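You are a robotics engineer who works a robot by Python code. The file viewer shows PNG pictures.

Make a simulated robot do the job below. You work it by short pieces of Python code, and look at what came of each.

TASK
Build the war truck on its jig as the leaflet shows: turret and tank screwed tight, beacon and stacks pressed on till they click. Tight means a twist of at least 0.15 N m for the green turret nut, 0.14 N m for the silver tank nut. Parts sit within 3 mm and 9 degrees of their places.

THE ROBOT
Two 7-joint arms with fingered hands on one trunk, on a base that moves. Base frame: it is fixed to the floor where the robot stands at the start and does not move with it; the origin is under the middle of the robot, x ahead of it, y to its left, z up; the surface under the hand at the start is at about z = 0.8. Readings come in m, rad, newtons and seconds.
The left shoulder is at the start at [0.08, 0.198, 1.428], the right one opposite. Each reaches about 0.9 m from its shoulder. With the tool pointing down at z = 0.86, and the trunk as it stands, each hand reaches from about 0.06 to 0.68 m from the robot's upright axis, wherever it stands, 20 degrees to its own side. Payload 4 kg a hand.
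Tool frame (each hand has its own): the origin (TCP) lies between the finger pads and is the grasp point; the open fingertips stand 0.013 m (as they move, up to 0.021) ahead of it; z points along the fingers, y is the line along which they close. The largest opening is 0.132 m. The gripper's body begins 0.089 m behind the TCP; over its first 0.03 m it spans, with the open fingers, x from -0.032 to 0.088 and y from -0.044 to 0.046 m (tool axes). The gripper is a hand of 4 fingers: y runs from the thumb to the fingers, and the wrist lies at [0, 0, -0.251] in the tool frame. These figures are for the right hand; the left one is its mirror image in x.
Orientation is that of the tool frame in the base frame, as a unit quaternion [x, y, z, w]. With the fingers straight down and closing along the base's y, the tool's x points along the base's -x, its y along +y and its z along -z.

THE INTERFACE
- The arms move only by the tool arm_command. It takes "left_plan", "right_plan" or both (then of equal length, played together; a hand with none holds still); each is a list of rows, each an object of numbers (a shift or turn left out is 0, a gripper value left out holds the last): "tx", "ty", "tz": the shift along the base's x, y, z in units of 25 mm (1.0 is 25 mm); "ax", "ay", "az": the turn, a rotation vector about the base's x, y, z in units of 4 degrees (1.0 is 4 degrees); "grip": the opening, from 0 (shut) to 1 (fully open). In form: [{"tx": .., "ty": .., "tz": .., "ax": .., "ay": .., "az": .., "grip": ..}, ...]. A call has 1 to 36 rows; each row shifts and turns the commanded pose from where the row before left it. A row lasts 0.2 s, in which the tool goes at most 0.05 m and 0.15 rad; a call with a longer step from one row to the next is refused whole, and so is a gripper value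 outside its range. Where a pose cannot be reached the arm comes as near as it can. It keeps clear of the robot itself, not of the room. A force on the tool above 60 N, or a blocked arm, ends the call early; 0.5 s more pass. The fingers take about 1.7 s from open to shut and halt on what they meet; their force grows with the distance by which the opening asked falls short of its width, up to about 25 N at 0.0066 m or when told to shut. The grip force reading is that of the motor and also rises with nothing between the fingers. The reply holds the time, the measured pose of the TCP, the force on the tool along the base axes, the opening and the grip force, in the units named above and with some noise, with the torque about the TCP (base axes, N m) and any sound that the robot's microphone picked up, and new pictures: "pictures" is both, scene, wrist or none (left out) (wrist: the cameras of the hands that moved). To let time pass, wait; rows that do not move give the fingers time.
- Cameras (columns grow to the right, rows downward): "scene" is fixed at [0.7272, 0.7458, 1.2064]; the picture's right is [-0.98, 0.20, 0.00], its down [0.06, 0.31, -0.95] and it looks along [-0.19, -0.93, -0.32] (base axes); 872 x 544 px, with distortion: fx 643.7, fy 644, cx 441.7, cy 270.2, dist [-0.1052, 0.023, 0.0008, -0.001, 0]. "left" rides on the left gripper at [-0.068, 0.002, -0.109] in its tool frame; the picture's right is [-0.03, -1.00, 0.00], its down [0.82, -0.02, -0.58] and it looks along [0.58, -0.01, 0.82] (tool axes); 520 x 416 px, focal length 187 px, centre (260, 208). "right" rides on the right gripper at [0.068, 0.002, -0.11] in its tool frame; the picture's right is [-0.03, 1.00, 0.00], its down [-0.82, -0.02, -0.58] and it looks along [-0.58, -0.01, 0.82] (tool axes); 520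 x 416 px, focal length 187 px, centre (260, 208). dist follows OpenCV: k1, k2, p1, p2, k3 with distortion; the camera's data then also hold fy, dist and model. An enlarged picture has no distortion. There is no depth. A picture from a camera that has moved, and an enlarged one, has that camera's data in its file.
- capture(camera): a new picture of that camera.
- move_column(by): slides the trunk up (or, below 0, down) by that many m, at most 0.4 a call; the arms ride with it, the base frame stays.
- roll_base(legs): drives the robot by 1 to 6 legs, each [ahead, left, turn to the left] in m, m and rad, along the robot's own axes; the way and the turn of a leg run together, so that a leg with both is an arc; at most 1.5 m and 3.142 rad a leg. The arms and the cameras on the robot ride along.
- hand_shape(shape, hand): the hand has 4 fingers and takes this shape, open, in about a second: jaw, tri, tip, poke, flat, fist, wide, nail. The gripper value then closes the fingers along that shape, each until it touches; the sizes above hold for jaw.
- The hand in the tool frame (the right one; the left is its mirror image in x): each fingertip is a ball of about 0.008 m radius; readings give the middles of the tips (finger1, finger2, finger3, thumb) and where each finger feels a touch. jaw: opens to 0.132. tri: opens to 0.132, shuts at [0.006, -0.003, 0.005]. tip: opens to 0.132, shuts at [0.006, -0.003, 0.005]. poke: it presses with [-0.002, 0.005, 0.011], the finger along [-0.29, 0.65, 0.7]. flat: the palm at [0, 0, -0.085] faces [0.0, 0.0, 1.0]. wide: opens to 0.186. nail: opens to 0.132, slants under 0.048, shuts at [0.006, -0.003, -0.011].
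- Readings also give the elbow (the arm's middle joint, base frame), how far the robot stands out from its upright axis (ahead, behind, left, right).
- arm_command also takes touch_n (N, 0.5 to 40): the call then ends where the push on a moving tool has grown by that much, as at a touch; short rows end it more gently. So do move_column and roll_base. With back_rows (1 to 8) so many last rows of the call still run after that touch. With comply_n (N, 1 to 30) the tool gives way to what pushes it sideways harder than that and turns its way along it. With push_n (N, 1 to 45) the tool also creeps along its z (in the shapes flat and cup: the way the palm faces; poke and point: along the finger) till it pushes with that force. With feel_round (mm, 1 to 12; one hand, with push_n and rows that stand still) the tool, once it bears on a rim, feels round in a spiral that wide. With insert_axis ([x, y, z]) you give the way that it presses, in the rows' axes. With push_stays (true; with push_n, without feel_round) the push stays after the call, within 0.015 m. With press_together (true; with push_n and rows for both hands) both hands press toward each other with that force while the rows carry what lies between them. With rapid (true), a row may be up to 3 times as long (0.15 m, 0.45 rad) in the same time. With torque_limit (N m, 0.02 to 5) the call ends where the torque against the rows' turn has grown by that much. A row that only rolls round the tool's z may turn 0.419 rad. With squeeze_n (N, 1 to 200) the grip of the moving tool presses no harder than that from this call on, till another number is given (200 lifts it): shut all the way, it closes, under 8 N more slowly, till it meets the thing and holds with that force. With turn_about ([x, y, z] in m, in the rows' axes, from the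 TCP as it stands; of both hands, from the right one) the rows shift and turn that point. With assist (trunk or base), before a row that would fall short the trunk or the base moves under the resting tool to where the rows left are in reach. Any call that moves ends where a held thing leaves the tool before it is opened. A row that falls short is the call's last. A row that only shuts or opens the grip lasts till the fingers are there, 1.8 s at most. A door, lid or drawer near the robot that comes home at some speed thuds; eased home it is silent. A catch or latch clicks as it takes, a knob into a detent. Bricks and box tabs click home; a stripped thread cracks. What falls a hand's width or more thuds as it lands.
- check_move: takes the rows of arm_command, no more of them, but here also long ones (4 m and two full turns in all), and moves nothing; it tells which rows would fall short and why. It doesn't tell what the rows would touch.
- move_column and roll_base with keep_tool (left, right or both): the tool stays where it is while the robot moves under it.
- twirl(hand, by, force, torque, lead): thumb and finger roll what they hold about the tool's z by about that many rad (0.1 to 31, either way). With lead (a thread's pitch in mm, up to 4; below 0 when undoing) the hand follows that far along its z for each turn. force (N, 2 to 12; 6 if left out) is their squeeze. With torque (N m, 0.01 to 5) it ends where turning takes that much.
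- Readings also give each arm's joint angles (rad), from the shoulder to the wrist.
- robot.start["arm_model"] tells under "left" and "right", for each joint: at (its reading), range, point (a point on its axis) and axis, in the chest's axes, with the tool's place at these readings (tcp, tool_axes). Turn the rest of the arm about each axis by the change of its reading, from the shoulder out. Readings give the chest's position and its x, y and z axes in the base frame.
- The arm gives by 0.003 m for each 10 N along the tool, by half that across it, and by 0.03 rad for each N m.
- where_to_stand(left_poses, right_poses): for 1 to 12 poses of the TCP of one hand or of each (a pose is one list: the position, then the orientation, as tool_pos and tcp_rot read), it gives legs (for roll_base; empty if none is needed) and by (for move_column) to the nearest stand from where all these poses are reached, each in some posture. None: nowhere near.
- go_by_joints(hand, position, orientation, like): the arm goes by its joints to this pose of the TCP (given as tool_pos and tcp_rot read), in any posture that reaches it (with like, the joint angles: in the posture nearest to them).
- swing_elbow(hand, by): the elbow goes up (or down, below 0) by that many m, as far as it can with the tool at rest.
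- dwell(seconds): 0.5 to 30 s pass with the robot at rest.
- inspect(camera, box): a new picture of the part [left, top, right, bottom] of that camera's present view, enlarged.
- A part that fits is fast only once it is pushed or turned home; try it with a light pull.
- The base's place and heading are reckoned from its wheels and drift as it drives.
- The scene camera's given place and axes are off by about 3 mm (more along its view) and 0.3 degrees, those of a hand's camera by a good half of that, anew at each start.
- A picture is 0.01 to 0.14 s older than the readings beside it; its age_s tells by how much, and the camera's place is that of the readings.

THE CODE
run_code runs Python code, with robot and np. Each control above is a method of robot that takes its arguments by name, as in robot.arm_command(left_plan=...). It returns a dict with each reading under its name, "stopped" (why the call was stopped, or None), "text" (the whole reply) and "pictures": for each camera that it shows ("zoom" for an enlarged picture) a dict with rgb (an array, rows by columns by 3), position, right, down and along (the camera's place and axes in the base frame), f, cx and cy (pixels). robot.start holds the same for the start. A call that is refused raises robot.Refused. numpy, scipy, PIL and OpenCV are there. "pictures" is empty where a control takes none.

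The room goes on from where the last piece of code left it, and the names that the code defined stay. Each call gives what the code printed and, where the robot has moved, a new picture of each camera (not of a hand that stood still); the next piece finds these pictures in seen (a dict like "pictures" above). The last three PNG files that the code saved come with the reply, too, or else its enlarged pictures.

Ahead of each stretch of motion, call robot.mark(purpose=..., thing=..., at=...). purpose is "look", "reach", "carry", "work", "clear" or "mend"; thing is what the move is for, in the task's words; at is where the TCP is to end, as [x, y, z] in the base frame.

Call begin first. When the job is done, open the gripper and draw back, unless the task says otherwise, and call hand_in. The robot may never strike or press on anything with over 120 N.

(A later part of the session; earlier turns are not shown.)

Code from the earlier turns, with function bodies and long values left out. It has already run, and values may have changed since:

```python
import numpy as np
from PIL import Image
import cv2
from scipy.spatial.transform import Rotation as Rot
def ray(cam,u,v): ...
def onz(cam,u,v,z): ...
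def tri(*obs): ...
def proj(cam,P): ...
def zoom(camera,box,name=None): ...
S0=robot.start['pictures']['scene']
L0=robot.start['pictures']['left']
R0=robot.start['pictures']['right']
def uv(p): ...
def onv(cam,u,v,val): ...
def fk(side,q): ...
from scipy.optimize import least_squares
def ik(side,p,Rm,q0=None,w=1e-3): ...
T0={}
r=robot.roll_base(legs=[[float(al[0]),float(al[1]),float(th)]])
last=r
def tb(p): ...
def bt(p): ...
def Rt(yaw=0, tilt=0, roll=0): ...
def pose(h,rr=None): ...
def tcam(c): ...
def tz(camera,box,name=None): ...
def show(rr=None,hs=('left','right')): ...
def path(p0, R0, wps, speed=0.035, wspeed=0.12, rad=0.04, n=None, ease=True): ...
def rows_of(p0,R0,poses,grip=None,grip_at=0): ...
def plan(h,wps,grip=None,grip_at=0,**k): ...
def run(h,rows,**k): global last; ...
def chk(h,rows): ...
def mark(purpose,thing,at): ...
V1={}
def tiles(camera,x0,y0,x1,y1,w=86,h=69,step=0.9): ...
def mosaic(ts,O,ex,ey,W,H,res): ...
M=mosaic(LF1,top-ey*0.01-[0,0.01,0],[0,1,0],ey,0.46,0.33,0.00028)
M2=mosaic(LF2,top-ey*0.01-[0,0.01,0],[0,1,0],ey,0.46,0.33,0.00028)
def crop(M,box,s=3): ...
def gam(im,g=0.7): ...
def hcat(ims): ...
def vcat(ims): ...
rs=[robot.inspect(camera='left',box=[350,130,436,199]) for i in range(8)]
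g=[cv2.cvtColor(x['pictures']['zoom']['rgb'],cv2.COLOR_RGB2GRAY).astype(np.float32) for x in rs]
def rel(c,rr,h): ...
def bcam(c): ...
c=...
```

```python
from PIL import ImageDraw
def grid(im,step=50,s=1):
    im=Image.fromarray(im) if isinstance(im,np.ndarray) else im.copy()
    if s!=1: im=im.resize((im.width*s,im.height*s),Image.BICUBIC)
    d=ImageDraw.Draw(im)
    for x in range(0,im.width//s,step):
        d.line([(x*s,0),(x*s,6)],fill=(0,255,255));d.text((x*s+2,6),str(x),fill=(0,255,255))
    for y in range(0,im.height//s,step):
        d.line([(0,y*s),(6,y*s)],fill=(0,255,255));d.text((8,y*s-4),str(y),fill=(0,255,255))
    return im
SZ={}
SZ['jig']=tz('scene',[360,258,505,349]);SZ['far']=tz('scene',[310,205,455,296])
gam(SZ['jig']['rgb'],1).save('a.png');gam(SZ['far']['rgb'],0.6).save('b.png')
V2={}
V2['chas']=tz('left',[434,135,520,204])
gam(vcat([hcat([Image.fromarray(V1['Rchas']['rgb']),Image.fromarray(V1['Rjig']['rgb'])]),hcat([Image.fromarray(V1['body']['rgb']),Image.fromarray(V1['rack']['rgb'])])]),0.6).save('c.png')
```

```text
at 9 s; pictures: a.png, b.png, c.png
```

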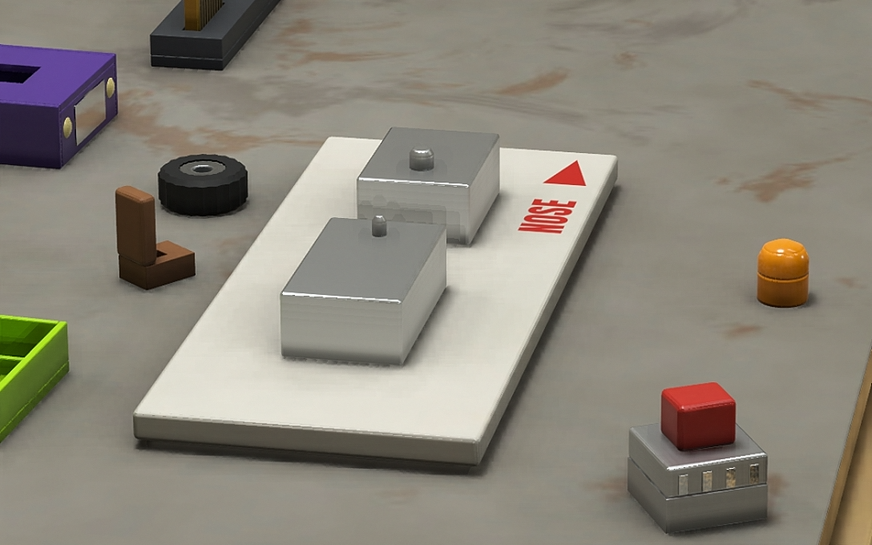

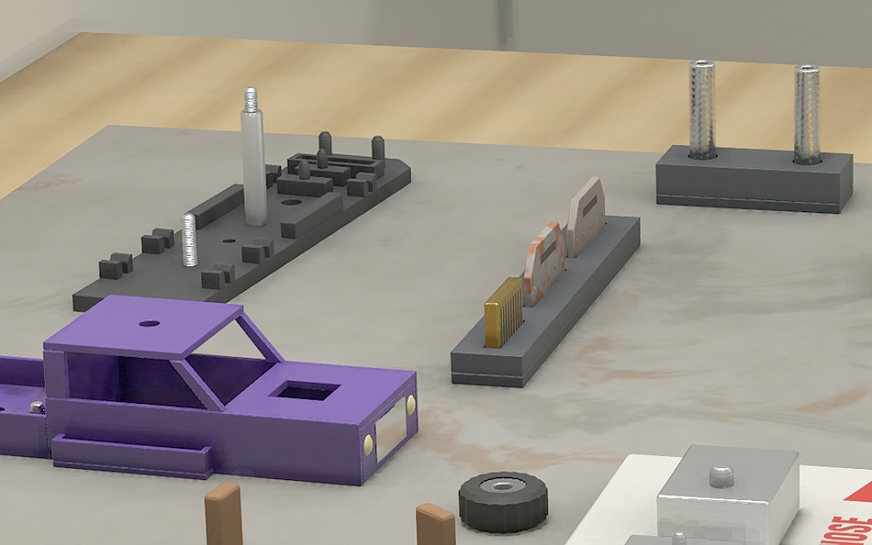

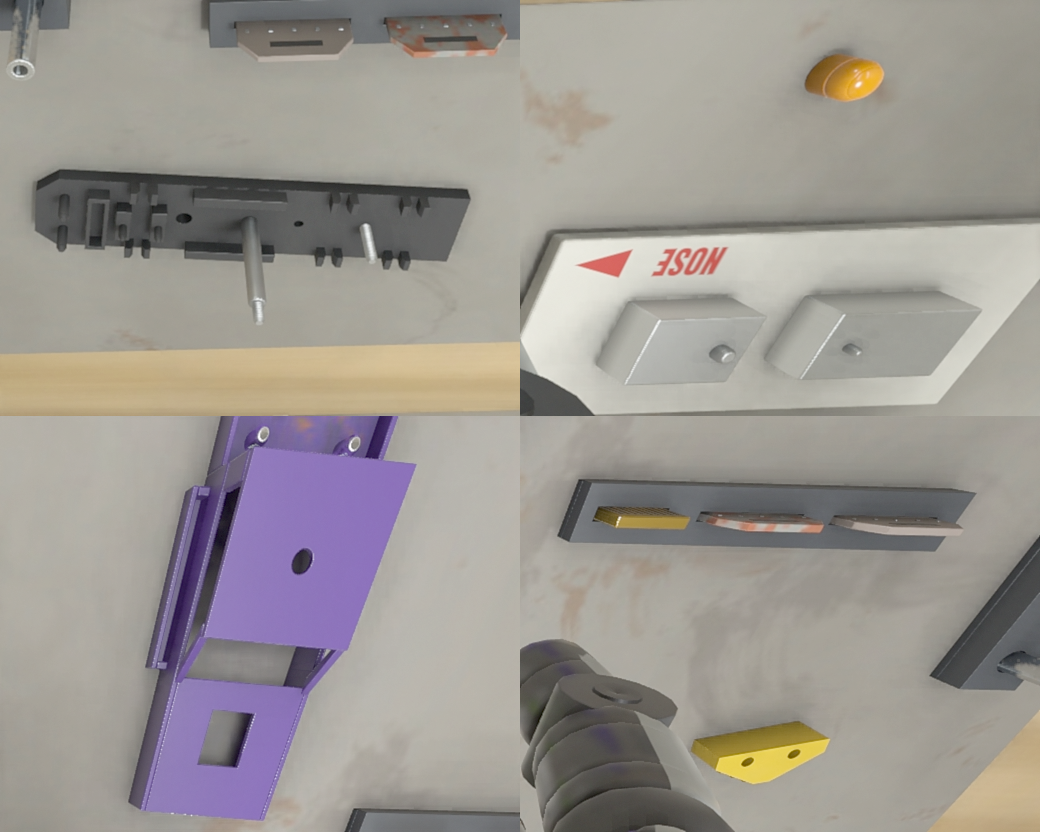

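```python
SZ['left']=tz('scene',[295,290,440,381]);
V0={'jig':tcam(T0['left'][1]),'R_body':tcam(T0['right'][2]),'R_jig':tcam(T0['right'][3])}
class BA:
    def __init__(s): s.obs=[];s.x={};s.pts={};s.zc=[]
    def add(s,cam,shot,pts,sig=1.5):
        for n,(a,b) in pts.items(): s.obs.append((cam,shot,n,a,b,sig))
    def corr(s,cam,shot,x=None):
        x=x or s.x;c=dict(cam);Rc=np.array([c['right'],c['down'],c['along']]).T
        u_,_,vt=np.linalg.svd(Rc);Rc=u_@vt;p=np.array(c['position'])
        m=x.get('m'+shot[0],np.zeros(6));p=p+Rc@m[:3];Rc=Rc@Rot.from_rotvec(m[3:]).as_matrix()
        if shot in x: n=x[shot];p=p+n[:3];Rc=Rot.from_rotvec(n[3:]).as_matrix()@Rc
        if shot in('S','L0','R0'):
            d=x.get('drift',np.zeros(3));Rd=Rot.from_rotvec([0,0,d[2]]).as_matrix();c0=np.array([0.16,0.04,0]);p=Rd@(p-c0)+c0+[d[0],d[1],0];Rc=Rd@Rc
        c['position']=p;c['right'],c['down'],c['along']=Rc.T;return c
    def solve(s,verbose=True):
        pr={'mL':[.0017]*3+[.003]*3,'mR':[.0017]*3+[.003]*3,'mS':[.003,.003,.005]+[.005]*3,'drift':[.004,.004,.005]}
        for o in s.obs:
            if o[1]!='S': pr[o[1]]=[.0007]*3+[.0017]*3
        names=sorted({o[2] for o in s.obs});names=[n for n in names if len({o[1] for o in s.obs if o[2]==n})>1]
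        for n in names:
            if n not in s.pts: s.pts[n]=tri(*[(s.corr(o[0],o[1]),o[3],o[4]) for o in s.obs if o[2]==n])[0]
        ks=list(pr);ob=[o for o in s.obs if o[2] in names]
        x0=np.concatenate([s.x.get(k,np.zeros(len(pr[k]))) for k in ks]+[s.pts[n] for n in names]);sg=np.concatenate([pr[k] for k in ks])
        def un(v):
            x={};i=0
            for k in ks: x[k]=v[i:i+len(pr[k])];i+=len(pr[k])
            return x,{n:v[i+3*j:i+3*j+3] for j,n in enumerate(names)}
        def f(v):
            x,P=un(v);cc={};res=[]
            for o in ob:
                k=(id(o[0]),o[1])
                if k not in cc: cc[k]=s.corr(o[0],o[1],x)
                res.append((proj(cc[k],P[o[2]])-[o[3],o[4]])/o[5])
            return np.r_[np.concatenate(res),v[:len(sg)]/sg]
        so=least_squares(f,x0,x_scale=1e-3,loss='soft_l1',f_scale=2);s.x,P=un(so.x);s.pts.update(P)
        rr=so.fun[:2*len(ob)].reshape(-1,2)
        if verbose:
            print('rms',np.sqrt((rr**2).mean()),[(o[1],o[2],(r*o[5]).round(1)) for o,r in zip(ob,rr) if np.abs(r).max()>1.7])
            for k in ('mL','mR','mS','drift'): print(k,(s.x[k]*1000).round(1))
        return P
ba=BA()
ba.add(SZ['jig'],'S',dict(tA=(578,160),tB=(543,183),tC=(586,186),pinF=(422,152),pinR=(379,217),spare=(203,169)))
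ba.add(V1['jig'],'L1',dict(tA=(431,282),tB=(393,271),tC=(390,292),pinF=(323,246),pinR=(210,244)))
ba.add(V1['Rjig'],'R1',dict(tA=(55,266),tB=(106,277),tC=(112,250),pinF=(207,356),pinR=(336,352)))
ba.add(V1['seats'],'L1',dict(spare=(378,354)))
ba.add(SZ['far'],'S',dict(hB=(291,202),hS=(229,241),post=(251,88),roof=(149,323),stud=(189,215),stackA=(702,63)))
ba.add(V1['Rchas'],'R1',dict(hB=(184,218),hS=(299,224),post=(259,322),stud=(372,261),stackA=(20,70)))
ba.add(V1['body'],'L1',dict(roof=(302,145),pegL=(263,19),pegR=(354,28)))
ba.add(V1['nut_l2'],'L3',dict(roof=(387,373),pegL=(338,264),pegR=(419,270),bedh=(388,201),nut=(183,175)))
ba.add(V1['chas_l'],'L2',dict(hS=(369,228),stud=(346,231)))
ba.add(V1['nut_l'],'L2',dict(pegR=(353,289),bedh=(320,215)))
ba.add(V0['R_body'],'R0',dict(roof=(178,287),spare=(371,111),nut=(273,346)))
ba.add(V0['R_jig'],'R0',dict(tA=(142,110),tB=(180,135),tC=(194,113),pinF=(244,240),spare=(85,293)))
ba.add(V1['floor'],'L1',dict(fR=(159,184),fF=(312,198),fc1=(47,104),fc2=(77,238)))
hcat([grid(SZ['left']['rgb']),grid(V0['jig']['rgb'])]).save('a.png')
P=ba.solve()
for k in P: print(k,P[k])
```

```text
rms 0.38976463953150703 [('R1', 'tB', array([-2.8,  0.5]))]
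mL [ 0.4 -0.8  1.7  0.2 -1.3 -1.5]
mR [-0.   1.8 -2.3 -0.8  1.5  3.4]
mS [ 0.1  3.  -0.8  1.9 -4.   1.7]
drift [0.7 0.8 4.8]
bedh [ 0.8219 -0.1838  0.6953]
hB [ 0.8348 -0.3202  0.8208]
hS [ 0.84   -0.2677  0.8211]
nut [0.8602 0.0052 0.8317]
pegL [ 0.8288 -0.0647  0.8271]
pegR [ 0.8276 -0.0944  0.8276]
pinF [0.5998 0.0013 0.8461]
pinR [0.5996 0.0536 0.8464]
post [ 0.8375 -0.2907  0.8711]
roof [ 0.7964 -0.0778  0.8517]
spare [ 0.6719 -0.0307  0.8248]
stackA [ 0.6926 -0.378   0.8659]
stud [ 0.8432 -0.2375  0.8389]
tA [ 0.5678 -0.0601  0.8245]
tB [ 0.5736 -0.0384  0.8248]
tC [ 0.5616 -0.0398  0.8243]
at 9 s; pictures: a.png
```

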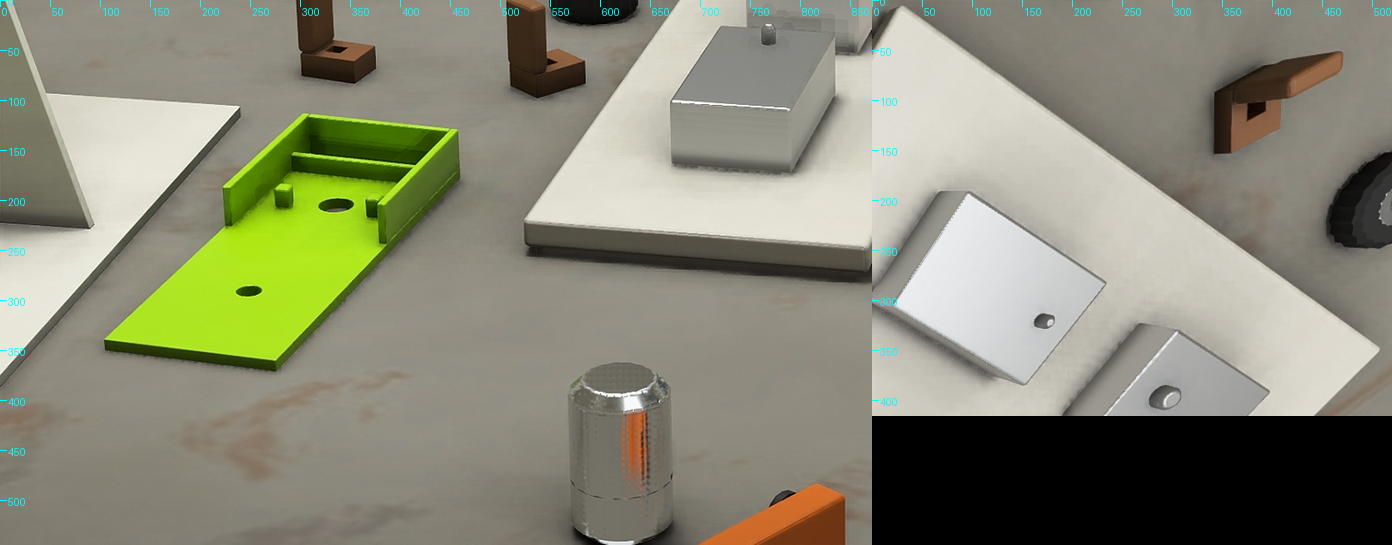

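```python
ba.obs=[o for o in ba.obs if o[2]!='bedh']
ba.add(SZ['left'],'S',dict(fR=(248,291),fF=(336,205),fc1=(105,340),fc2=(276,361),st=(240,107),pinR=(768,26)))
ba.add(V1['floor'],'L1',dict(st=(473,47)))
ba.add(V0['jig'],'L0',dict(pinR=(177,323),pinF=(297,397)))
P=ba.solve()
for k in P: print(k,P[k])
def C(cam,shot): return ba.corr(cam,shot)
s=C(SZ['jig'],'S');l=C(V1['jig'],'L1');rj=C(V1['Rjig'],'R1')
zp=P['tA'][2]
print('plate',[onz(l,*q,zp) for q in [(28,132),(478,142),(442,298),(53,289)]])
print('plate',[onz(s,*q,zp) for q in [(134,413),(330,137),(618,155),(480,442)]])
def height(cam,u,v,xy):
    o,d=ray(cam,u,v);t=((np.array(xy[:2])-o[:2])@d[:2])/(d[:2]@d[:2]);return o+d*t
print('block',tri((s,280,293),(l,115,208)),tri((s,402,301),(l,119,266)),tri((s,389,128),(l,392,214)),tri((s,470,184),(l,297,270)))
sl=C(SZ['left'],'S');print('mat under floor',height(sl,105,349,P['fc1']),height(sl,276,371,P['fc2']))
print('pin base',height(s,422,166,P['pinF']),height(s,379,234,P['pinR']))
sf=C(SZ['far'],'S');rc=C(V1['Rchas'],'R1')
zc=P['hB'][2]
print('chassis',[onz(rc,*q,zc) for q in [(470,197),(446,260),(37,188),(60,180),(35,232),(55,243)]])
print('chassis s',[onz(sf,*q,zc) for q in [(73,294),(411,168),(400,160)]],height(sf,73,308,onz(sf,73,294,zc)))
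print('rail',tri((sf,281,222),(rc,287,199)),tri((sf,342,192),(rc,194,195)),tri((sf,193,217),(rc,274,262)),tri((sf,236,184),(rc,185,258)))
print('ram pins',tri((sf,378,137),(rc,62,217)),tri((sf,325,133),(rc,62,248)))
print('eng pins',tri((sf,322,150),(rc,122,237)),tri((sf,304,163),(rc,157,238)))
```

```text
rms 0.368346541683032 [('R1', 'tB', array([-2.8,  0.5]))]
mL [ 0.4 -1.1  1.4  0.4 -1.7 -1.4]
mR [-0.1  1.8 -2.4 -0.6  1.2  3.7]
mS [ 0.9  3.  -0.2  1.8 -4.6  1.4]
drift [1.1 1.2 4.7]
fF [0.6962 0.125  0.8169]
fR [0.6994 0.1786 0.8169]
fc1 [0.723  0.2105 0.8165]
fc2 [0.6796 0.2134 0.8166]
hB [ 0.8351 -0.3203  0.8205]
hS [ 0.8403 -0.2678  0.8208]
nut [0.8606 0.0052 0.8314]
pegL [ 0.8291 -0.0647  0.8268]
pegR [ 0.828  -0.0945  0.8273]
pinF [0.6001 0.0014 0.8459]
pinR [0.5997 0.0537 0.8462]
post [ 0.8378 -0.2909  0.8708]
roof [ 0.7966 -0.0779  0.8514]
spare [ 0.6721 -0.0307  0.8246]
st [0.744  0.0667 0.8169]
stackA [ 0.693  -0.3782  0.8656]
stud [ 0.8435 -0.2376  0.8386]
tA [ 0.568  -0.06    0.8243]
tB [ 0.5737 -0.0383  0.8247]
tC [ 0.5617 -0.0397  0.8242]
plate [array([0.6426, 0.1378, 0.8243]), array([ 0.6446, -0.0667,  0.8243]), array([ 0.5581, -0.0675,  0.8243]), array([0.5569, 0.1373, 0.8243])]
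plate [array([0.6412, 0.1409, 0.8243]), array([ 0.6431, -0.0652,  0.8243]), array([ 0.557 , -0.0665,  0.8243]), array([0.5544, 0.1411, 0.8243])]
block (array([0.6147, 0.0981, 0.8414]), [0.0003, 0.0003]) (array([0.5833, 0.0984, 0.8417]), [0.0, 0.0]) (array([ 0.6161, -0.0287,  0.8418]), [0.0003, 0.0003]) (array([0.5841, 0.0123, 0.8419]), [0.0001, 0.0001])
mat under floor [0.7231 0.2105 0.8142] [0.6797 0.2134 0.8141]
pin base [0.6001 0.0014 0.842 ] [0.5998 0.0537 0.8417]
chassis [array([ 0.8244, -0.1921,  0.8205]), array([ 0.8705, -0.1966,  0.8205]), array([ 0.8117, -0.3853,  0.8205]), array([ 0.8067, -0.3748,  0.8205]), array([ 0.8427, -0.3888,  0.8205]), array([ 0.8512, -0.3802,  0.8205])]
chassis s [array([ 0.8707, -0.1966,  0.8205]), array([ 0.806 , -0.3747,  0.8205]), array([ 0.8135, -0.385 ,  0.8205])] [ 0.871  -0.1965  0.8156]
rail (array([ 0.8216, -0.2746,  0.8246]), [0.0024, 0.0024]) (array([ 0.8134, -0.3161,  0.826 ]), [0.0009, 0.0009]) (array([ 0.8585, -0.279 ,  0.8263]), [0.0013, 0.0013]) (array([ 0.8561, -0.3201,  0.8264]), [0.0001, 0.0001])
ram pins (array([ 0.8182, -0.3741,  0.8318]), [0.0004, 0.0004]) (array([ 0.8397, -0.3755,  0.832 ]), [0.0003, 0.0003])
eng pins (array([ 0.8318, -0.3483,  0.8328]), [0.0004, 0.0004]) (array([ 0.8337, -0.3328,  0.832 ]), [0.0002, 0.0002])
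at 9 s; pictures: none, as the robot has not moved
```

```python
AX=np.array([0.1609,0.0414,0])
def reach(h,p,R,zt,ax=AX,q0=None):
    q,e=ik(h,np.array(p)-ax-[0.0026,0,zt],R,q0,w=3e-4);pts=fk(h,q)[2]+ax+[0,0,zt]
    return q,e,pts
for zt in (1.30,1.25,1.2,1.15):
    print('trunk',zt)
    for n,h,p,R in [('chassis','right',[0.838,-0.295,0.82],Rt(84)),('chassis up','right',[0.838,-0.295,0.9],Rt(84)),('nut','right',[0.86,0.005,0.825],Rt(90)),('body','right',[0.797,-0.078,0.84],Rt(0)),('jigR','right',[0.6,0.03,0.85],Rt(90)),('jigL','left',[0.6,0.03,0.85],Rt(90)),('axle','left',[0.68,0.40,0.83],Rt(90)),('eng','left',[0.51,0.13,0.83],Rt(50))]:
        q,e,pts=reach(h,p,R,zt);print('  ',n,round(e,4),q.round(2),'j3',pts[2].round(2),'elbow',pts[3].round(2))
SZ['tray']=tz('scene',[205,383,350,483]);
hcat([grid(SZ['tray']['rgb']),grid(V1['frame']['rgb'])]).save('a.png')
R1=C(V1['Rfull'],'R1');Sf=C(tcam(S0),'S')
for z in (0.1,0.15,0.4,0.45): print(z,onz(R1,300,95,z),onz(R1,300,103,z))
```

```text
trunk 1.3
   chassis 0.005 [ 0.23  1.21 -0.21  0.33  2.68  1.56 -0.59] j3 [ 0.39 -0.19  1.24] elbow [ 0.55 -0.23  1.18]
   chassis up 0.0 [ 0.23  0.97  0.18  0.47  2.48  1.99 -0.78] j3 [ 0.37 -0.19  1.21] elbow [ 0.54 -0.22  1.17]
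   nut 0.0199 [-0.25  1.22 -0.21  0.33  2.71  1.5  -0.18] j3 [ 0.39 -0.12  1.24] elbow [ 0.55 -0.08  1.18]
   body 0.0 [-0.14  0.61  0.35  0.71  2.45  2.06  1.01] j3 [ 0.33 -0.14  1.16] elbow [ 0.49 -0.12  1.1 ]
   jigR 0.0 [-0.48 -0.23  0.99  1.14  2.21  2.43 -0.45] j3 [ 0.2  -0.17  1.14] elbow [ 0.33 -0.11  1.04]
   jigL 0.0 [-0.53  0.04  0.49  1.47  2.02  2.67 -0.6 ] j3 [0.24 0.24 1.13] elbow [0.35 0.18 1.01]
   axle 0.0 [ 0.35  0.16  0.54  1.15  2.26  2.36 -1.23] j3 [0.26 0.25 1.13] elbow [0.39 0.3  1.03]
   eng 0.0 [-0.39 -0.45  0.66  1.78  2.06  2.62 -1.39] j3 [0.17 0.27 1.15] elbow [0.24 0.24 0.99]
trunk 1.25
   chassis 0.0 [ 0.23  1.03  0.07  0.43  2.55  1.86 -0.71] j3 [ 0.38 -0.19  1.16] elbow [ 0.54 -0.23  1.12]
   chassis up 0.0 [ 0.23  0.94  0.3   0.5   2.38  2.18 -0.89] j3 [ 0.37 -0.19  1.15] elbow [ 0.54 -0.22  1.13]
   nut 0.01 [-0.25  1.3  -0.21  0.33  2.65  1.65 -0.24] j3 [ 0.4  -0.11  1.21] elbow [ 0.56 -0.07  1.16]
   body 0.0 [-0.14  0.59  0.43  0.78  2.32  2.27  0.89] j3 [ 0.33 -0.14  1.11] elbow [ 0.49 -0.12  1.06]
   jigR 0.0 [-0.48 -0.27  1.18  1.07  2.07  2.61 -0.59] j3 [ 0.2  -0.18  1.09] elbow [ 0.34 -0.11  1.01]
   jigL 0.0 [-0.53 -0.1   0.9   1.25  1.87  2.83 -0.74] j3 [0.22 0.25 1.08] elbow [0.35 0.18 0.99]
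   axle 0.0 [ 0.35  0.16  0.64  1.17  2.07  2.61 -1.42] j3 [0.26 0.25 1.08] elbow [0.4  0.3  0.99]
   eng 0.0 [-0.39 -0.61  1.01  1.65  1.87  2.83 -1.58] j3 [0.15 0.28 1.11] elbow [0.24 0.24 0.97]
trunk 1.2
   chassis 0.0 [ 0.23  0.95  0.24  0.49  2.44  2.07 -0.83] j3 [ 0.37 -0.19  1.1 ] elbow [ 0.54 -0.22  1.07]
   chassis up 0.0 [ 0.23  0.96  0.39  0.49  2.27  2.34 -0.99] j3 [ 0.37 -0.19  1.1 ] elbow [ 0.54 -0.23  1.1 ]
   nut 0.0027 [-0.25  1.38 -0.21  0.33  2.58  1.79 -0.31] j3 [ 0.4  -0.11  1.17] elbow [ 0.56 -0.07  1.14]
   body 0.0 [-0.14  0.61  0.5   0.82  2.17  2.49  0.73] j3 [ 0.33 -0.14  1.06] elbow [ 0.5  -0.12  1.02]
   jigR 0.0 [-0.48 -0.32  1.44  0.91  1.96  2.73 -0.7 ] j3 [ 0.19 -0.18  1.04] elbow [ 0.34 -0.1   1.  ]
   jigL 0.0 [-0.53 -0.22  1.32  0.96  1.87  2.83 -0.74] j3 [0.21 0.26 1.04] elbow [0.35 0.18 0.99]
   axle 0.0 [ 0.35  0.12  0.88  1.06  1.88  2.83 -1.61] j3 [0.26 0.25 1.03] elbow [0.41 0.3  0.97]
   eng 0.0 [-0.39 -0.83  1.46  1.43  1.87  2.83 -1.58] j3 [0.12 0.29 1.09] elbow [0.24 0.24 0.97]
trunk 1.15
   chassis 0.0 [ 0.23  0.94  0.34  0.5   2.34  2.25 -0.93] j3 [ 0.37 -0.19  1.05] elbow [ 0.54 -0.23  1.04]
   chassis up 0.0 [ 0.23  1.02  0.45  0.45  2.17  2.48 -1.09] j3 [ 0.38 -0.19  1.06] elbow [ 0.54 -0.23  1.08]
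   nut 0.0 [-0.25  1.29 -0.03  0.39  2.47  2.03 -0.42] j3 [ 0.39 -0.11  1.1 ] elbow [ 0.56 -0.07  1.09]
   body 0.0 [-0.14  0.65  0.56  0.81  1.97  2.73  0.53] j3 [ 0.34 -0.14  1.02] elbow [ 0.51 -0.12  0.99]
   jigR 0.007 [-0.48 -0.33  1.63  0.78  1.87  2.83 -0.79] j3 [ 0.19 -0.18  0.99] elbow [ 0.34 -0.1   0.98]
   jigL 0.0014 [-0.53 -0.26  1.63  0.69  1.87  2.83 -0.74] j3 [0.2  0.26 0.99] elbow [0.35 0.17 0.99]
   axle 0.0 [ 0.35  0.05  1.24  0.76  1.87  2.83 -1.62] j3 [0.25 0.24 0.98] elbow [0.41 0.3  0.97]
   eng 0.0155 [-0.39 -0.96  1.63  1.45  1.87  2.83 -1.58] j3 [0.11 0.29 1.05] elbow [0.23 0.24 0.94]
0.1 [ 0.5002 -0.1352  0.1   ] [ 0.5336 -0.1319  0.1   ]
0.15 [ 0.4965 -0.1447  0.15  ] [ 0.5282 -0.1415  0.15  ]
0.4 [ 0.4779 -0.1921  0.4   ] [ 0.5016 -0.1897  0.4   ]
0.45 [ 0.4742 -0.2015  0.45  ] [ 0.4962 -0.1994  0.45  ]
at 9 s; pictures: a.png
```

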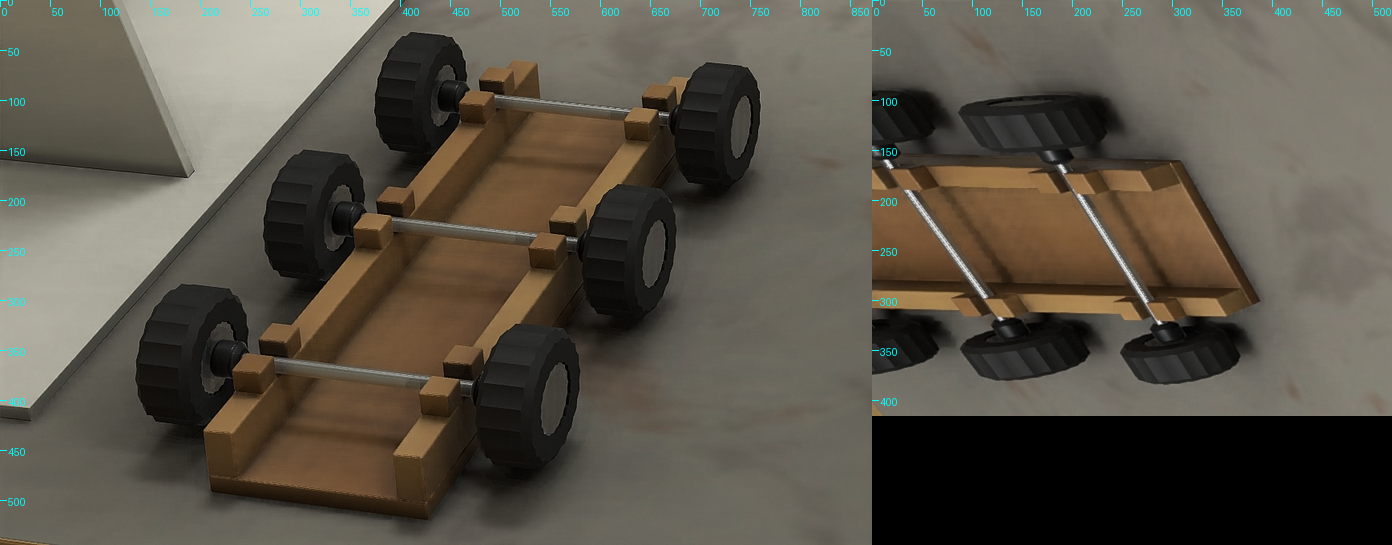

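```python
def plane(cam,a,b):
    o,d1=ray(cam,*a);_,d2=ray(cam,*b);n=np.cross(d1,d2);return o,n/np.linalg.norm(n)
def onplane(cam,q,pl):
    o,d=ray(cam,*q);return o+d*((pl[0]-o)@pl[1])/(d@pl[1])
st=C(SZ['tray'],'S');lf=C(V1['frame'],'L1')
pl1=plane(lf,(200,182),(275,305));pl2=plane(lf,(40,194),(115,296))
print([onplane(st,q,pl1) for q in [(500,102),(630,113),(737,124)]])
print([onplane(st,q,pl2) for q in [(395,224),(530,239),(655,253)]])
za=0.832
for qs in ([(500,102),(630,113),(737,124),(452,98)],[(395,224),(530,239),(655,253),(347,218)],[(280,366),(420,382),(556,398),(228,358)]): print([onz(st,*q,za) for q in qs])
def plan2(wl,wr,gl=None,gr=None,**k):
    nl=len(path(*pose('left'),wl,**k));nr=len(path(*pose('right'),wr,**k));n=max(nl,nr)
    return plan('left',wl,grip=gl,n=n,**k),plan('right',wr,grip=gr,n=n,**k)
def run2(a,b,**k):
    global last
    last=robot.arm_command(left_plan=a,right_plan=b,**k);show()
    extra=[l for l in last['text'].split('\n') if not l.startswith(('left_','right_','time','trunk','robot x','stands','chest'))]
    if extra: print(extra)
    return last
a,b=plan2([([0.76,0.29,1.135],Rt(45,3)),([0.675,0.315,1.11],Rt(90))],[([0.838,-0.298,1.075],Rt(84.3))],gl=0.75,gr=0.5)
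print(len(a));print(robot.check_move(left_plan=a,right_plan=b)['text'])
```

```text
[array([0.6819, 0.3777, 0.8288]), array([0.6519, 0.3774, 0.8294]), array([0.6275, 0.3775, 0.8296])]
[array([0.6823, 0.427 , 0.8287]), array([0.6531, 0.4266, 0.8287]), array([0.6264, 0.4262, 0.8286])]
[array([0.6793, 0.3828, 0.832 ]), array([0.65  , 0.3815, 0.832 ]), array([0.6259, 0.3812, 0.832 ]), array([0.6902, 0.3833, 0.832 ])]
[array([0.6797, 0.4318, 0.832 ]), array([0.6506, 0.4315, 0.832 ]), array([0.6241, 0.4312, 0.832 ]), array([0.6902, 0.4317, 0.832 ])]
[array([0.6787, 0.4813, 0.832 ]), array([0.6505, 0.4808, 0.832 ]), array([0.6235, 0.4804, 0.832 ]), array([0.6896, 0.4809, 0.832 ])]
16
every row is in reach
left fingertips at the last pose, as now bent (base frame): [[0.737, 0.054, 1.106], [0.723, 0.021, 1.106], [0.754, 0.007, 1.106], [0.769, 0.04, 1.106]]
right fingertips at the last pose, as now bent (base frame): [[0.582, -0.579, 1.071], [0.599, -0.547, 1.071], [0.729, -0.618, 1.071], [0.712, -0.649, 1.071]]
at 9 s; pictures: scene
```

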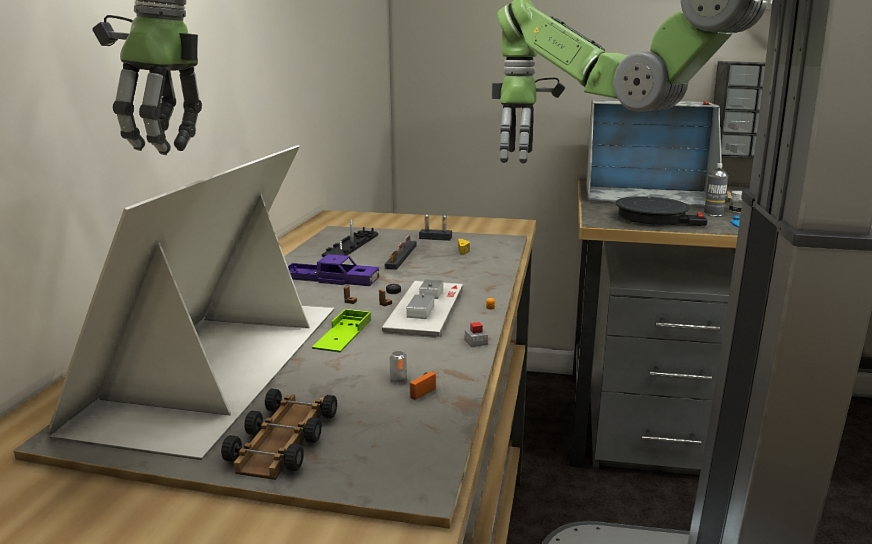

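```python
def shape(s,h):
    global last
    last=robot.hand_shape(shape=s,hand=h);print(s,h,last[h+'_fingertips'],last[h+'_gripper_width'])
CMD={}
mark('reach','chassis (right hand), first axle (left hand)',[0.838,-0.298,0.915])
shape('tip','left')
V2['tipopen']=tcam(robot.capture(camera='left')['pictures']['left'])
a,b=plan2([([0.76,0.32,1.135],Rt(45,3)),([0.667,0.377,1.10],Rt(90))],[([0.838,-0.298,1.075],Rt(84.3))],gl=0.76,gr=0.52)
run2(a,b)
last=robot.move_column(by=-0.16);show();print(last['left_fingertips'],last['right_fingertips'],last['chest position'])
```

```text
tip left [[-0.0179, 0.0725, 0.0061], [0.0177, 0.0727, 0.0061], [0.0177, -0.0732, 0.006], [-0.0179, -0.072, 0.006]] 0.1233
t 14.6 stopped: None
left [0.6678 0.377  1.1018] yaw,pitch,roll [89.9 -0.   0.3] F [ 0.8  0.6 -0.1] M [ 0.01 -0.02  0.02] w 0.0986 gf 0.2 q [ 0.31 -0.06  1.3   0.82  1.84  2.87 -1.62]
right [ 0.8346 -0.2982  1.0745] yaw,pitch,roll [84.1 -0.2  0.3] F [-0.3  0.3 -1.1] M [-0.01 -0.01  0.05] w 0.0684 gf 0.0 q [ 0.24  0.86  0.44  0.45  2.39  2.17 -0.89]
["left joints allow a turn about the tool's z of: [1.745, -4.538]", "right joints allow a turn about the tool's z of: [4.014, -2.094]"]
t 17.0 stopped: None
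left [0.6677 0.3776 0.9422] yaw,pitch,roll [89.9 -0.   0.3] F [-0.  -0.2 -0.4] M [ 0.04 -0.01 -0.02] w 0.0986 gf 0.1 q [ 0.31 -0.06  1.28  0.84  1.83  2.88 -1.63]
right [ 0.8349 -0.2977  0.9159] yaw,pitch,roll [84.1 -0.2  0.3] F [-0.5  0.5  1.1] M [ 0.03 -0.03  0.02] w 0.0684 gf 0.1 q [ 0.24  0.86  0.43  0.47  2.38  2.18 -0.9 ]
[[-0.018, 0.058, 0.0046], [0.0186, 0.057, 0.005], [0.018, -0.0584, 0.005], [-0.0182, -0.0582, 0.0046]] [[0.0178, 0.0418, 0.0051], [-0.018, 0.0424, 0.0039], [-0.0182, -0.0417, 0.0057], [0.0175, -0.0426, 0.0055]] [0.1667, -0.029, 1.2707]
at 17 s; pictures: scene, right, left
```

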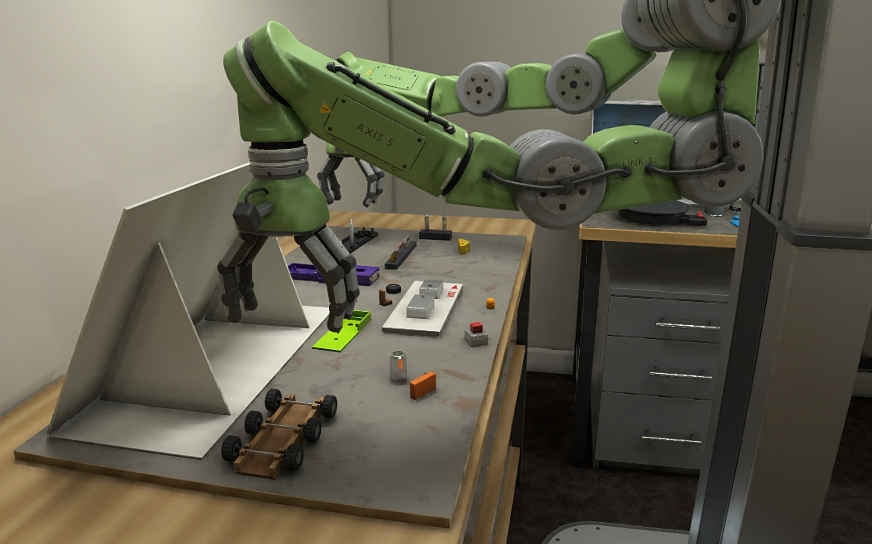

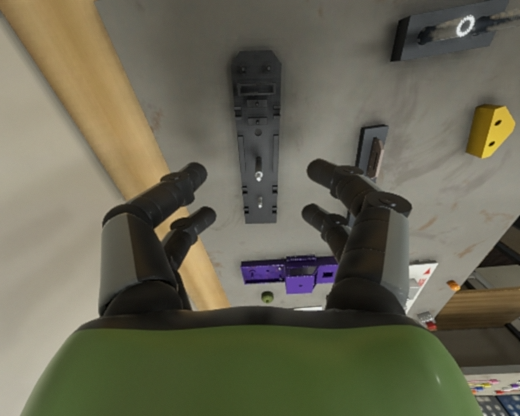

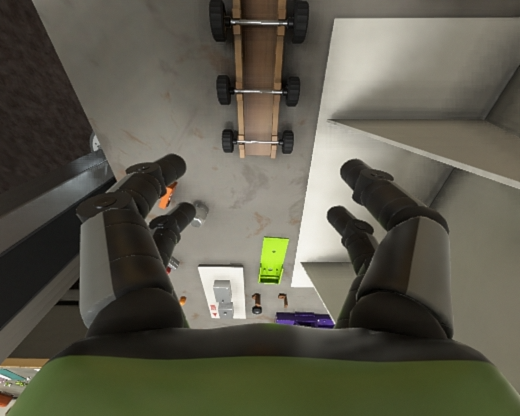

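```python
LOG={'left':[],'right':[]}
def shot(h,log=True):
    c=tcam(robot.capture(camera=h)['pictures'][h]);p,R=pose(h)
    Rc=np.array([c['right'],c['down'],c['along']]).T
    if log: LOG[h].append((R.T@(c['position']-p),R.T@Rc))
    return c
for c,rr,h in ((tcam(L0),robot.start,'left'),(V1['Lfull'],r,'left'),(tcam(R0),robot.start,'right'),(V1['Rfull'],r,'right')):
    p,R=pose(h,rr);LOG[h].append((R.T@(c['position']-p),R.T@np.array([c['right'],c['down'],c['along']]).T))
def mount(h):
    return np.mean([a for a,b in LOG[h]],0),Rot.from_matrix(np.array([b for a,b in LOG[h]])).mean().as_matrix()
def tool_of(c,h):
    mp,mR=mount(h);Rc=np.array([c['right'],c['down'],c['along']]).T;R=Rot.from_matrix(Rc@mR.T).as_matrix();return c['position']-R@mp,R
def hz(h,box,name=None):
    # enlarged hand picture; pose = mean of camera data and tool reading, with the fitted mount correction
    c=tz(h,box);p1,R1=tool_of(c,h);p2,R2=pose(h);p=(p1+p2)/2;R=Rot.from_matrix(np.array([R1,R2])).mean().as_matrix()
    mp,mR=mount(h);c['position']=p+R@mp;c['right'],c['down'],c['along']=(R@mR).T
    c['raw']=dict(c);c=ba.corr(c,h[0].upper()+'x');c['tp']=p;c['tR']=R
    if name: Image.fromarray(c['rgb']).save(name)
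    return c
def sz(box): return C(tz('scene',box),'S')
def around(cam,P,w,h):
    q=proj(cam,P);W,H=cam['rgb'].shape[1],cam['rgb'].shape[0]
    x=int(np.clip(q[0]-w/2,0,W-w));y=int(np.clip(q[1]-h/2,0,H-h));return [x,y,x+w,y+h]
Sfull=C(tcam(S0),'S')
def sat(P,w=145): return sz(around(Sfull,P,w,int(w*544/872)))
def hat(h,P,w=86): return hz(h,around(tz(h,[0,0,520,416]),P,w,int(w*0.8)))
def ov(c,pts=(),balls=(),lines=(),g=0.7,s=1):
    im=grid(gam(c['rgb'],g),s=s);d=ImageDraw.Draw(im)
    for p in pts:
        x,y=proj(c,p)*s;d.line([(x-4,y),(x+4,y)],fill=(255,0,0));d.line([(x,y-4),(x,y+4)],fill=(255,0,0))
    for p,rad in balls:
        v=p-c['position'];v/=np.linalg.norm(v);a=np.cross(v,[0.3,0.5,0.1]);a/=np.linalg.norm(a);b=np.cross(v,a)
        q=proj(c,np.array([p+rad*(np.cos(t)*a+np.sin(t)*b) for t in np.linspace(0,6.284,40)]))*s;d.line([tuple(x) for x in q],fill=(0,255,0))
    for L in lines: d.line([tuple(x) for x in proj(c,np.array(L))*s],fill=(255,0,255))
    return im
def tips(h,c): return [c['tp']+c['tR']@np.array(t) for t in last[h+'_fingertips']]
shot('left');shot('right');print(mount('left')[0],mount('right')[0])
c1=hz('right',[170,125,350,269]);c2=hz('left',[155,100,375,276]);c3=hz('right',[205,45,315,133]);c4=hz('right',[205,120,315,208])
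vcat([hcat([ov(c1,[P[k] for k in('hB','hS','post','stud')],[(t,0.008) for t in tips('right',c1)]),ov(c2,[[0.627,0.377,0.829],[0.707,0.377,0.829]],[(t,0.008) for t in tips('left',c2)])]),hcat([ov(c3,g=0.55),ov(c4,g=0.55)])]).save('a.png')
print(c1['tp'],c2['tp'])
```

```text
[-0.0691  0.002  -0.1099] [ 0.0688  0.0013 -0.1104]
[ 0.8349 -0.2972  0.9159] [0.6678 0.3774 0.9416]
at 17 s; pictures: a.png
```

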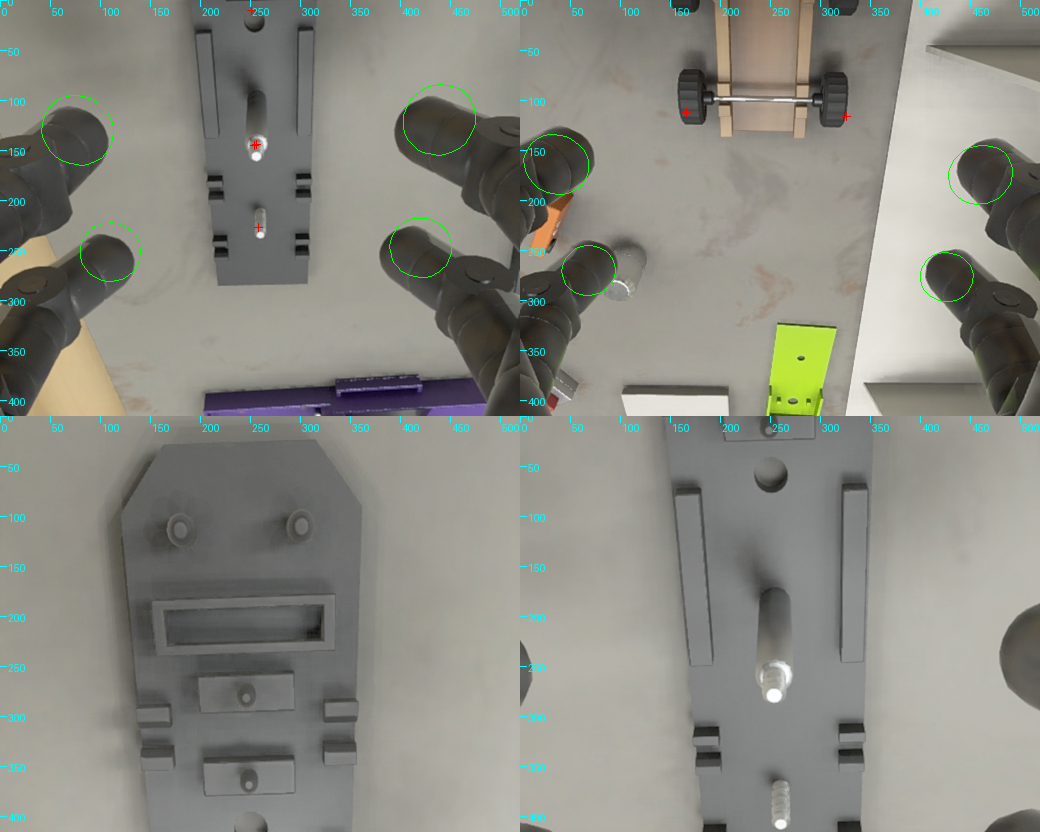

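```python
ba.tip=[]
def solve(s,verbose=True):
    pr={'mL':[.0017]*3+[.003]*3,'mR':[.0017]*3+[.003]*3,'mS':[.003,.003,.005]+[.005]*3,'drift':[.004,.004,.005]}
    for o in s.obs:
        if o[1]!='S': pr[o[1]]=[.0008]*3+[.002]*3
    names=sorted({o[2] for o in s.obs});names=[n for n in names if len({o[1] for o in s.obs if o[2]==n})>1]
    for n in names:
        if n not in s.pts: s.pts[n]=tri(*[(s.corr(o[0],o[1]),o[3],o[4]) for o in s.obs if o[2]==n])[0]
    ks=list(pr);ob=[o for o in s.obs if o[2] in names]
    x0=np.concatenate([s.x.get(k,np.zeros(len(pr[k]))) for k in ks]+[s.pts[n] for n in names]);sg=np.concatenate([pr[k] for k in ks])
    def un(v):
        x={};i=0
        for k in ks: x[k]=v[i:i+len(pr[k])];i+=len(pr[k])
        return x,{n:v[i+3*j:i+3*j+3] for j,n in enumerate(names)}
    def f(v):
        x,P=un(v);cc={};res=[]
        for o in ob:
            k=(id(o[0]),o[1])
            if k not in cc: cc[k]=s.corr(o[0],o[1],x)
            res.append((proj(cc[k],P[o[2]])-[o[3],o[4]])/o[5])
        for cam,hh,pt,q,sig in s.tip:
            k=(id(cam),hh)
            if k not in cc: cc[k]=s.corr(cam,hh,x)
            res.append((proj(cc[k],pt)-q)/sig)
        return np.r_[np.concatenate(res),v[:len(sg)]/sg]
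    so=least_squares(f,x0,x_scale=1e-3,loss='soft_l1',f_scale=2,max_nfev=15);s.x,P=un(so.x);s.pts.update(P)
    rr=so.fun[:2*len(ob)].reshape(-1,2)
    if verbose:
        print('rms',np.sqrt((rr**2).mean()),[(o[1],o[2],(r*o[5]).round(1)) for o,r in zip(ob,rr) if np.abs(r).max()>1.7])
        print('tips',so.fun[2*len(ob):2*len(ob)+2*len(s.tip)].round(1))
        for k in s.x: print(k,(s.x[k]*1000).round(1))
    return P
BA.solve=solve
def tipobs(c,h,shifts,sig):
    T=tips(h,c);q=[proj(c,t) for t in T]
    for t,qq in zip(T,q):
        key=min(shifts,key=lambda k:np.hypot(*(np.array(k)-qq)))
        ba.tip.append((c['raw'],h[0].upper()+'x',t,qq+shifts[key],sig))
tipobs(c1,'right',{(77,130):(-6,12),(440,120):(-7,13),(110,250):(-7,13),(420,247):(-10,9)},3)
tipobs(c2,'left',{(36,165):(5,-7),(460,175):(9,-6),(68,270):(2,-5),(426,277):(5,-3)},2.5)
ba.add(c4['raw'],'R4',dict(hB=(251,58),post=(254,279),stud=(261,407)))
ba.add(c3['raw'],'R4',dict(rpN=(301,109),rpF=(180,113),epF=(247,279),epR=(249,369)))
ba.add(SZ['far'],'S',dict(rpN=(378,138),rpF=(325,133),epF=(322,150),epR=(304,164)))
ba.add(V1['Rchas'],'R1',dict(rpN=(62,217),rpF=(62,248),epF=(122,237),epR=(157,238)),2)
c5=hz('left',[180,225,330,345]);c6=hz('right',[230,235,340,323]);c7=hz('left',[200,70,320,166]);c8=hz('right',[400,0,520,96])
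vcat([hcat([ov(c5,g=0.9),ov(c6)]),hcat([ov(c7),ov(c8)])]).save('a.png')
```

```text
at 17 s; pictures: a.png
```

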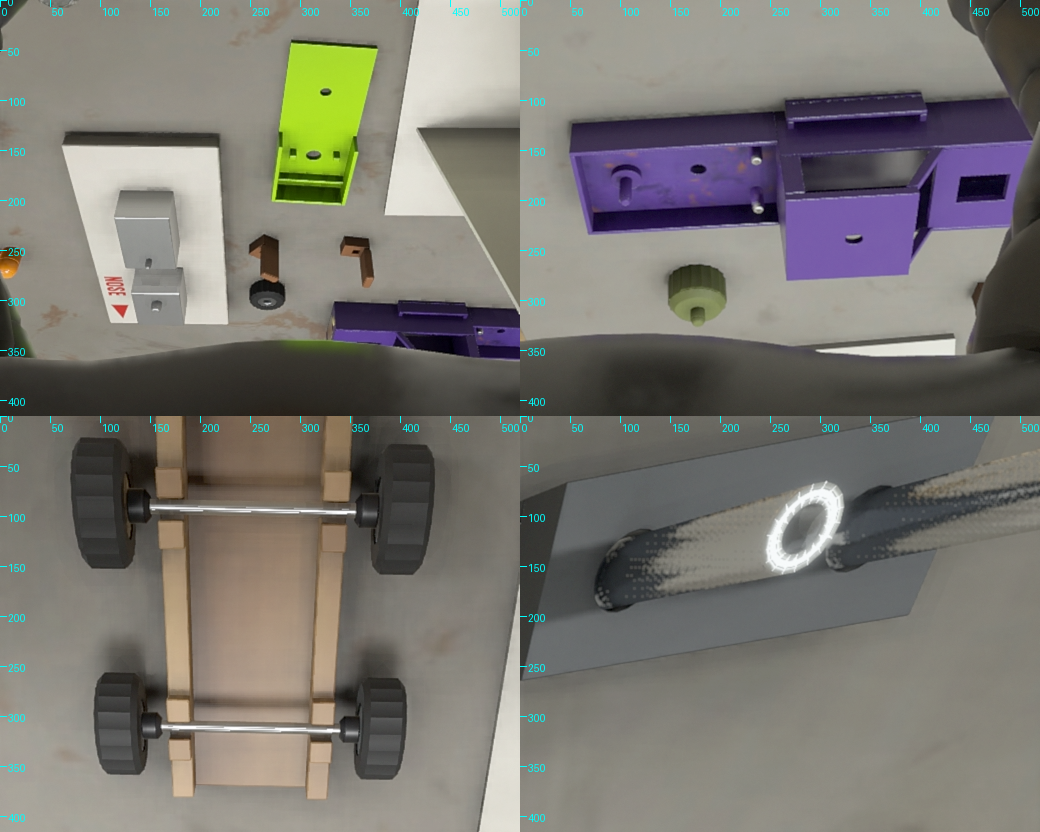

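```python
ba.add(c5['raw'],'L4',dict(fR=(326,92),fF=(314,155),fc1=(377,47),fc2=(291,42),st=(385,215),pinF=(156,308),pinR=(148,265),spare=(267,300),tA=(123,318),tB=(128,304),tC=(113,305)))
ba.add(c6['raw'],'R4',dict(roof=(334,239),pegR=(237,161),pegL=(239,209),nut=(178,321),bedh=(178,169)))
ba.add(V1['nut_l2'],'L3',dict(bedh=(388,201)))
ba.add(c8['raw'],'R4',dict(stackA=(285,112)))
ba.add(c7['raw'],'L4',dict(trayA=(196,381),trayB=(307,382)),2)
ba.add(SZ['tray'],'S',dict(trayB=(514,61)),2)
ba.obs=[o for o in ba.obs if o[2] not in('trayA','trayB')]
P=ba.solve()
for k in P: print(k,P[k])
```

```text
rms 19.284513015020472 [('R1', 'tB', array([-3. ,  0.5])), ('R4', 'bedh', array([  25.3, -391.5])), ('L3', 'bedh', array([ 0.1, -2.9]))]
tips [ 0.1 -0.8  1.5 -0.2  1.1 -1.5  0.7 -0.4 -0.6  0.4  0.4  0.  -0.6 -0.6 -1.9  0.2]
mL [-0.7  0.4  1.7 -0.1 -1.5 -2.4]
mR [ 1.2 -0.5 -3.3 -0.4  0.9  4.3]
mS [ 1.6  3.2 -0.3  1.7 -4.   1.4]
drift [1.9 1.3 5. ]
L1 [ 0.6 -0.5 -0.9 -0.1 -0.5 -0.4]
R1 [ 1.4 -0.2  0.4  0.5 -0.8 -0.7]
L3 [ 0.9 -0.2 -0.1 -0.1 -1.5  1.4]
L2 [-0.1 -0.1 -0.1  0.6  0.6 -0.6]
R0 [ 0.6 -0.2  0.6  0.2 -1.1 -0.5]
L0 [ 0.1  0.3 -0.2  0.4 -0.2 -0. ]
R4 [ 1.  -0.9  0.4 -1.1  0.3 -0.4]
L4 [ 0.7 -1.8  2.  -1.9 -0.2  0.8]
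bedh [ 0.8239 -0.1809  0.6971]
epF [ 0.8309 -0.3477  0.8328]
epR [ 0.8328 -0.3314  0.8318]
fF [0.6956 0.1254 0.8168]
fR [0.6988 0.1791 0.8168]
fc1 [0.7224 0.2111 0.8163]
fc2 [0.6789 0.214  0.8165]
hB [ 0.8342 -0.32    0.8203]
hS [ 0.8397 -0.2673  0.8206]
nut [0.8599 0.0058 0.8317]
pegL [ 0.8285 -0.0641  0.8271]
pegR [ 0.8273 -0.0939  0.8273]
pinF [0.5994 0.002  0.8458]
pinR [0.5991 0.0543 0.846 ]
post [ 0.8371 -0.2904  0.8706]
roof [ 0.7961 -0.0777  0.851 ]
rpF [ 0.8391 -0.3751  0.8319]
rpN [ 0.8176 -0.3728  0.8316]
spare [ 0.6715 -0.0302  0.8243]
st [0.7435 0.0671 0.8168]
stackA [ 0.6926 -0.3772  0.865 ]
stud [ 0.8428 -0.2373  0.8384]
tA [ 0.5673 -0.0595  0.8241]
tB [ 0.573  -0.0377  0.8245]
tC [ 0.5611 -0.0392  0.8241]
at 17 s; pictures: none, as the robot has not moved
```

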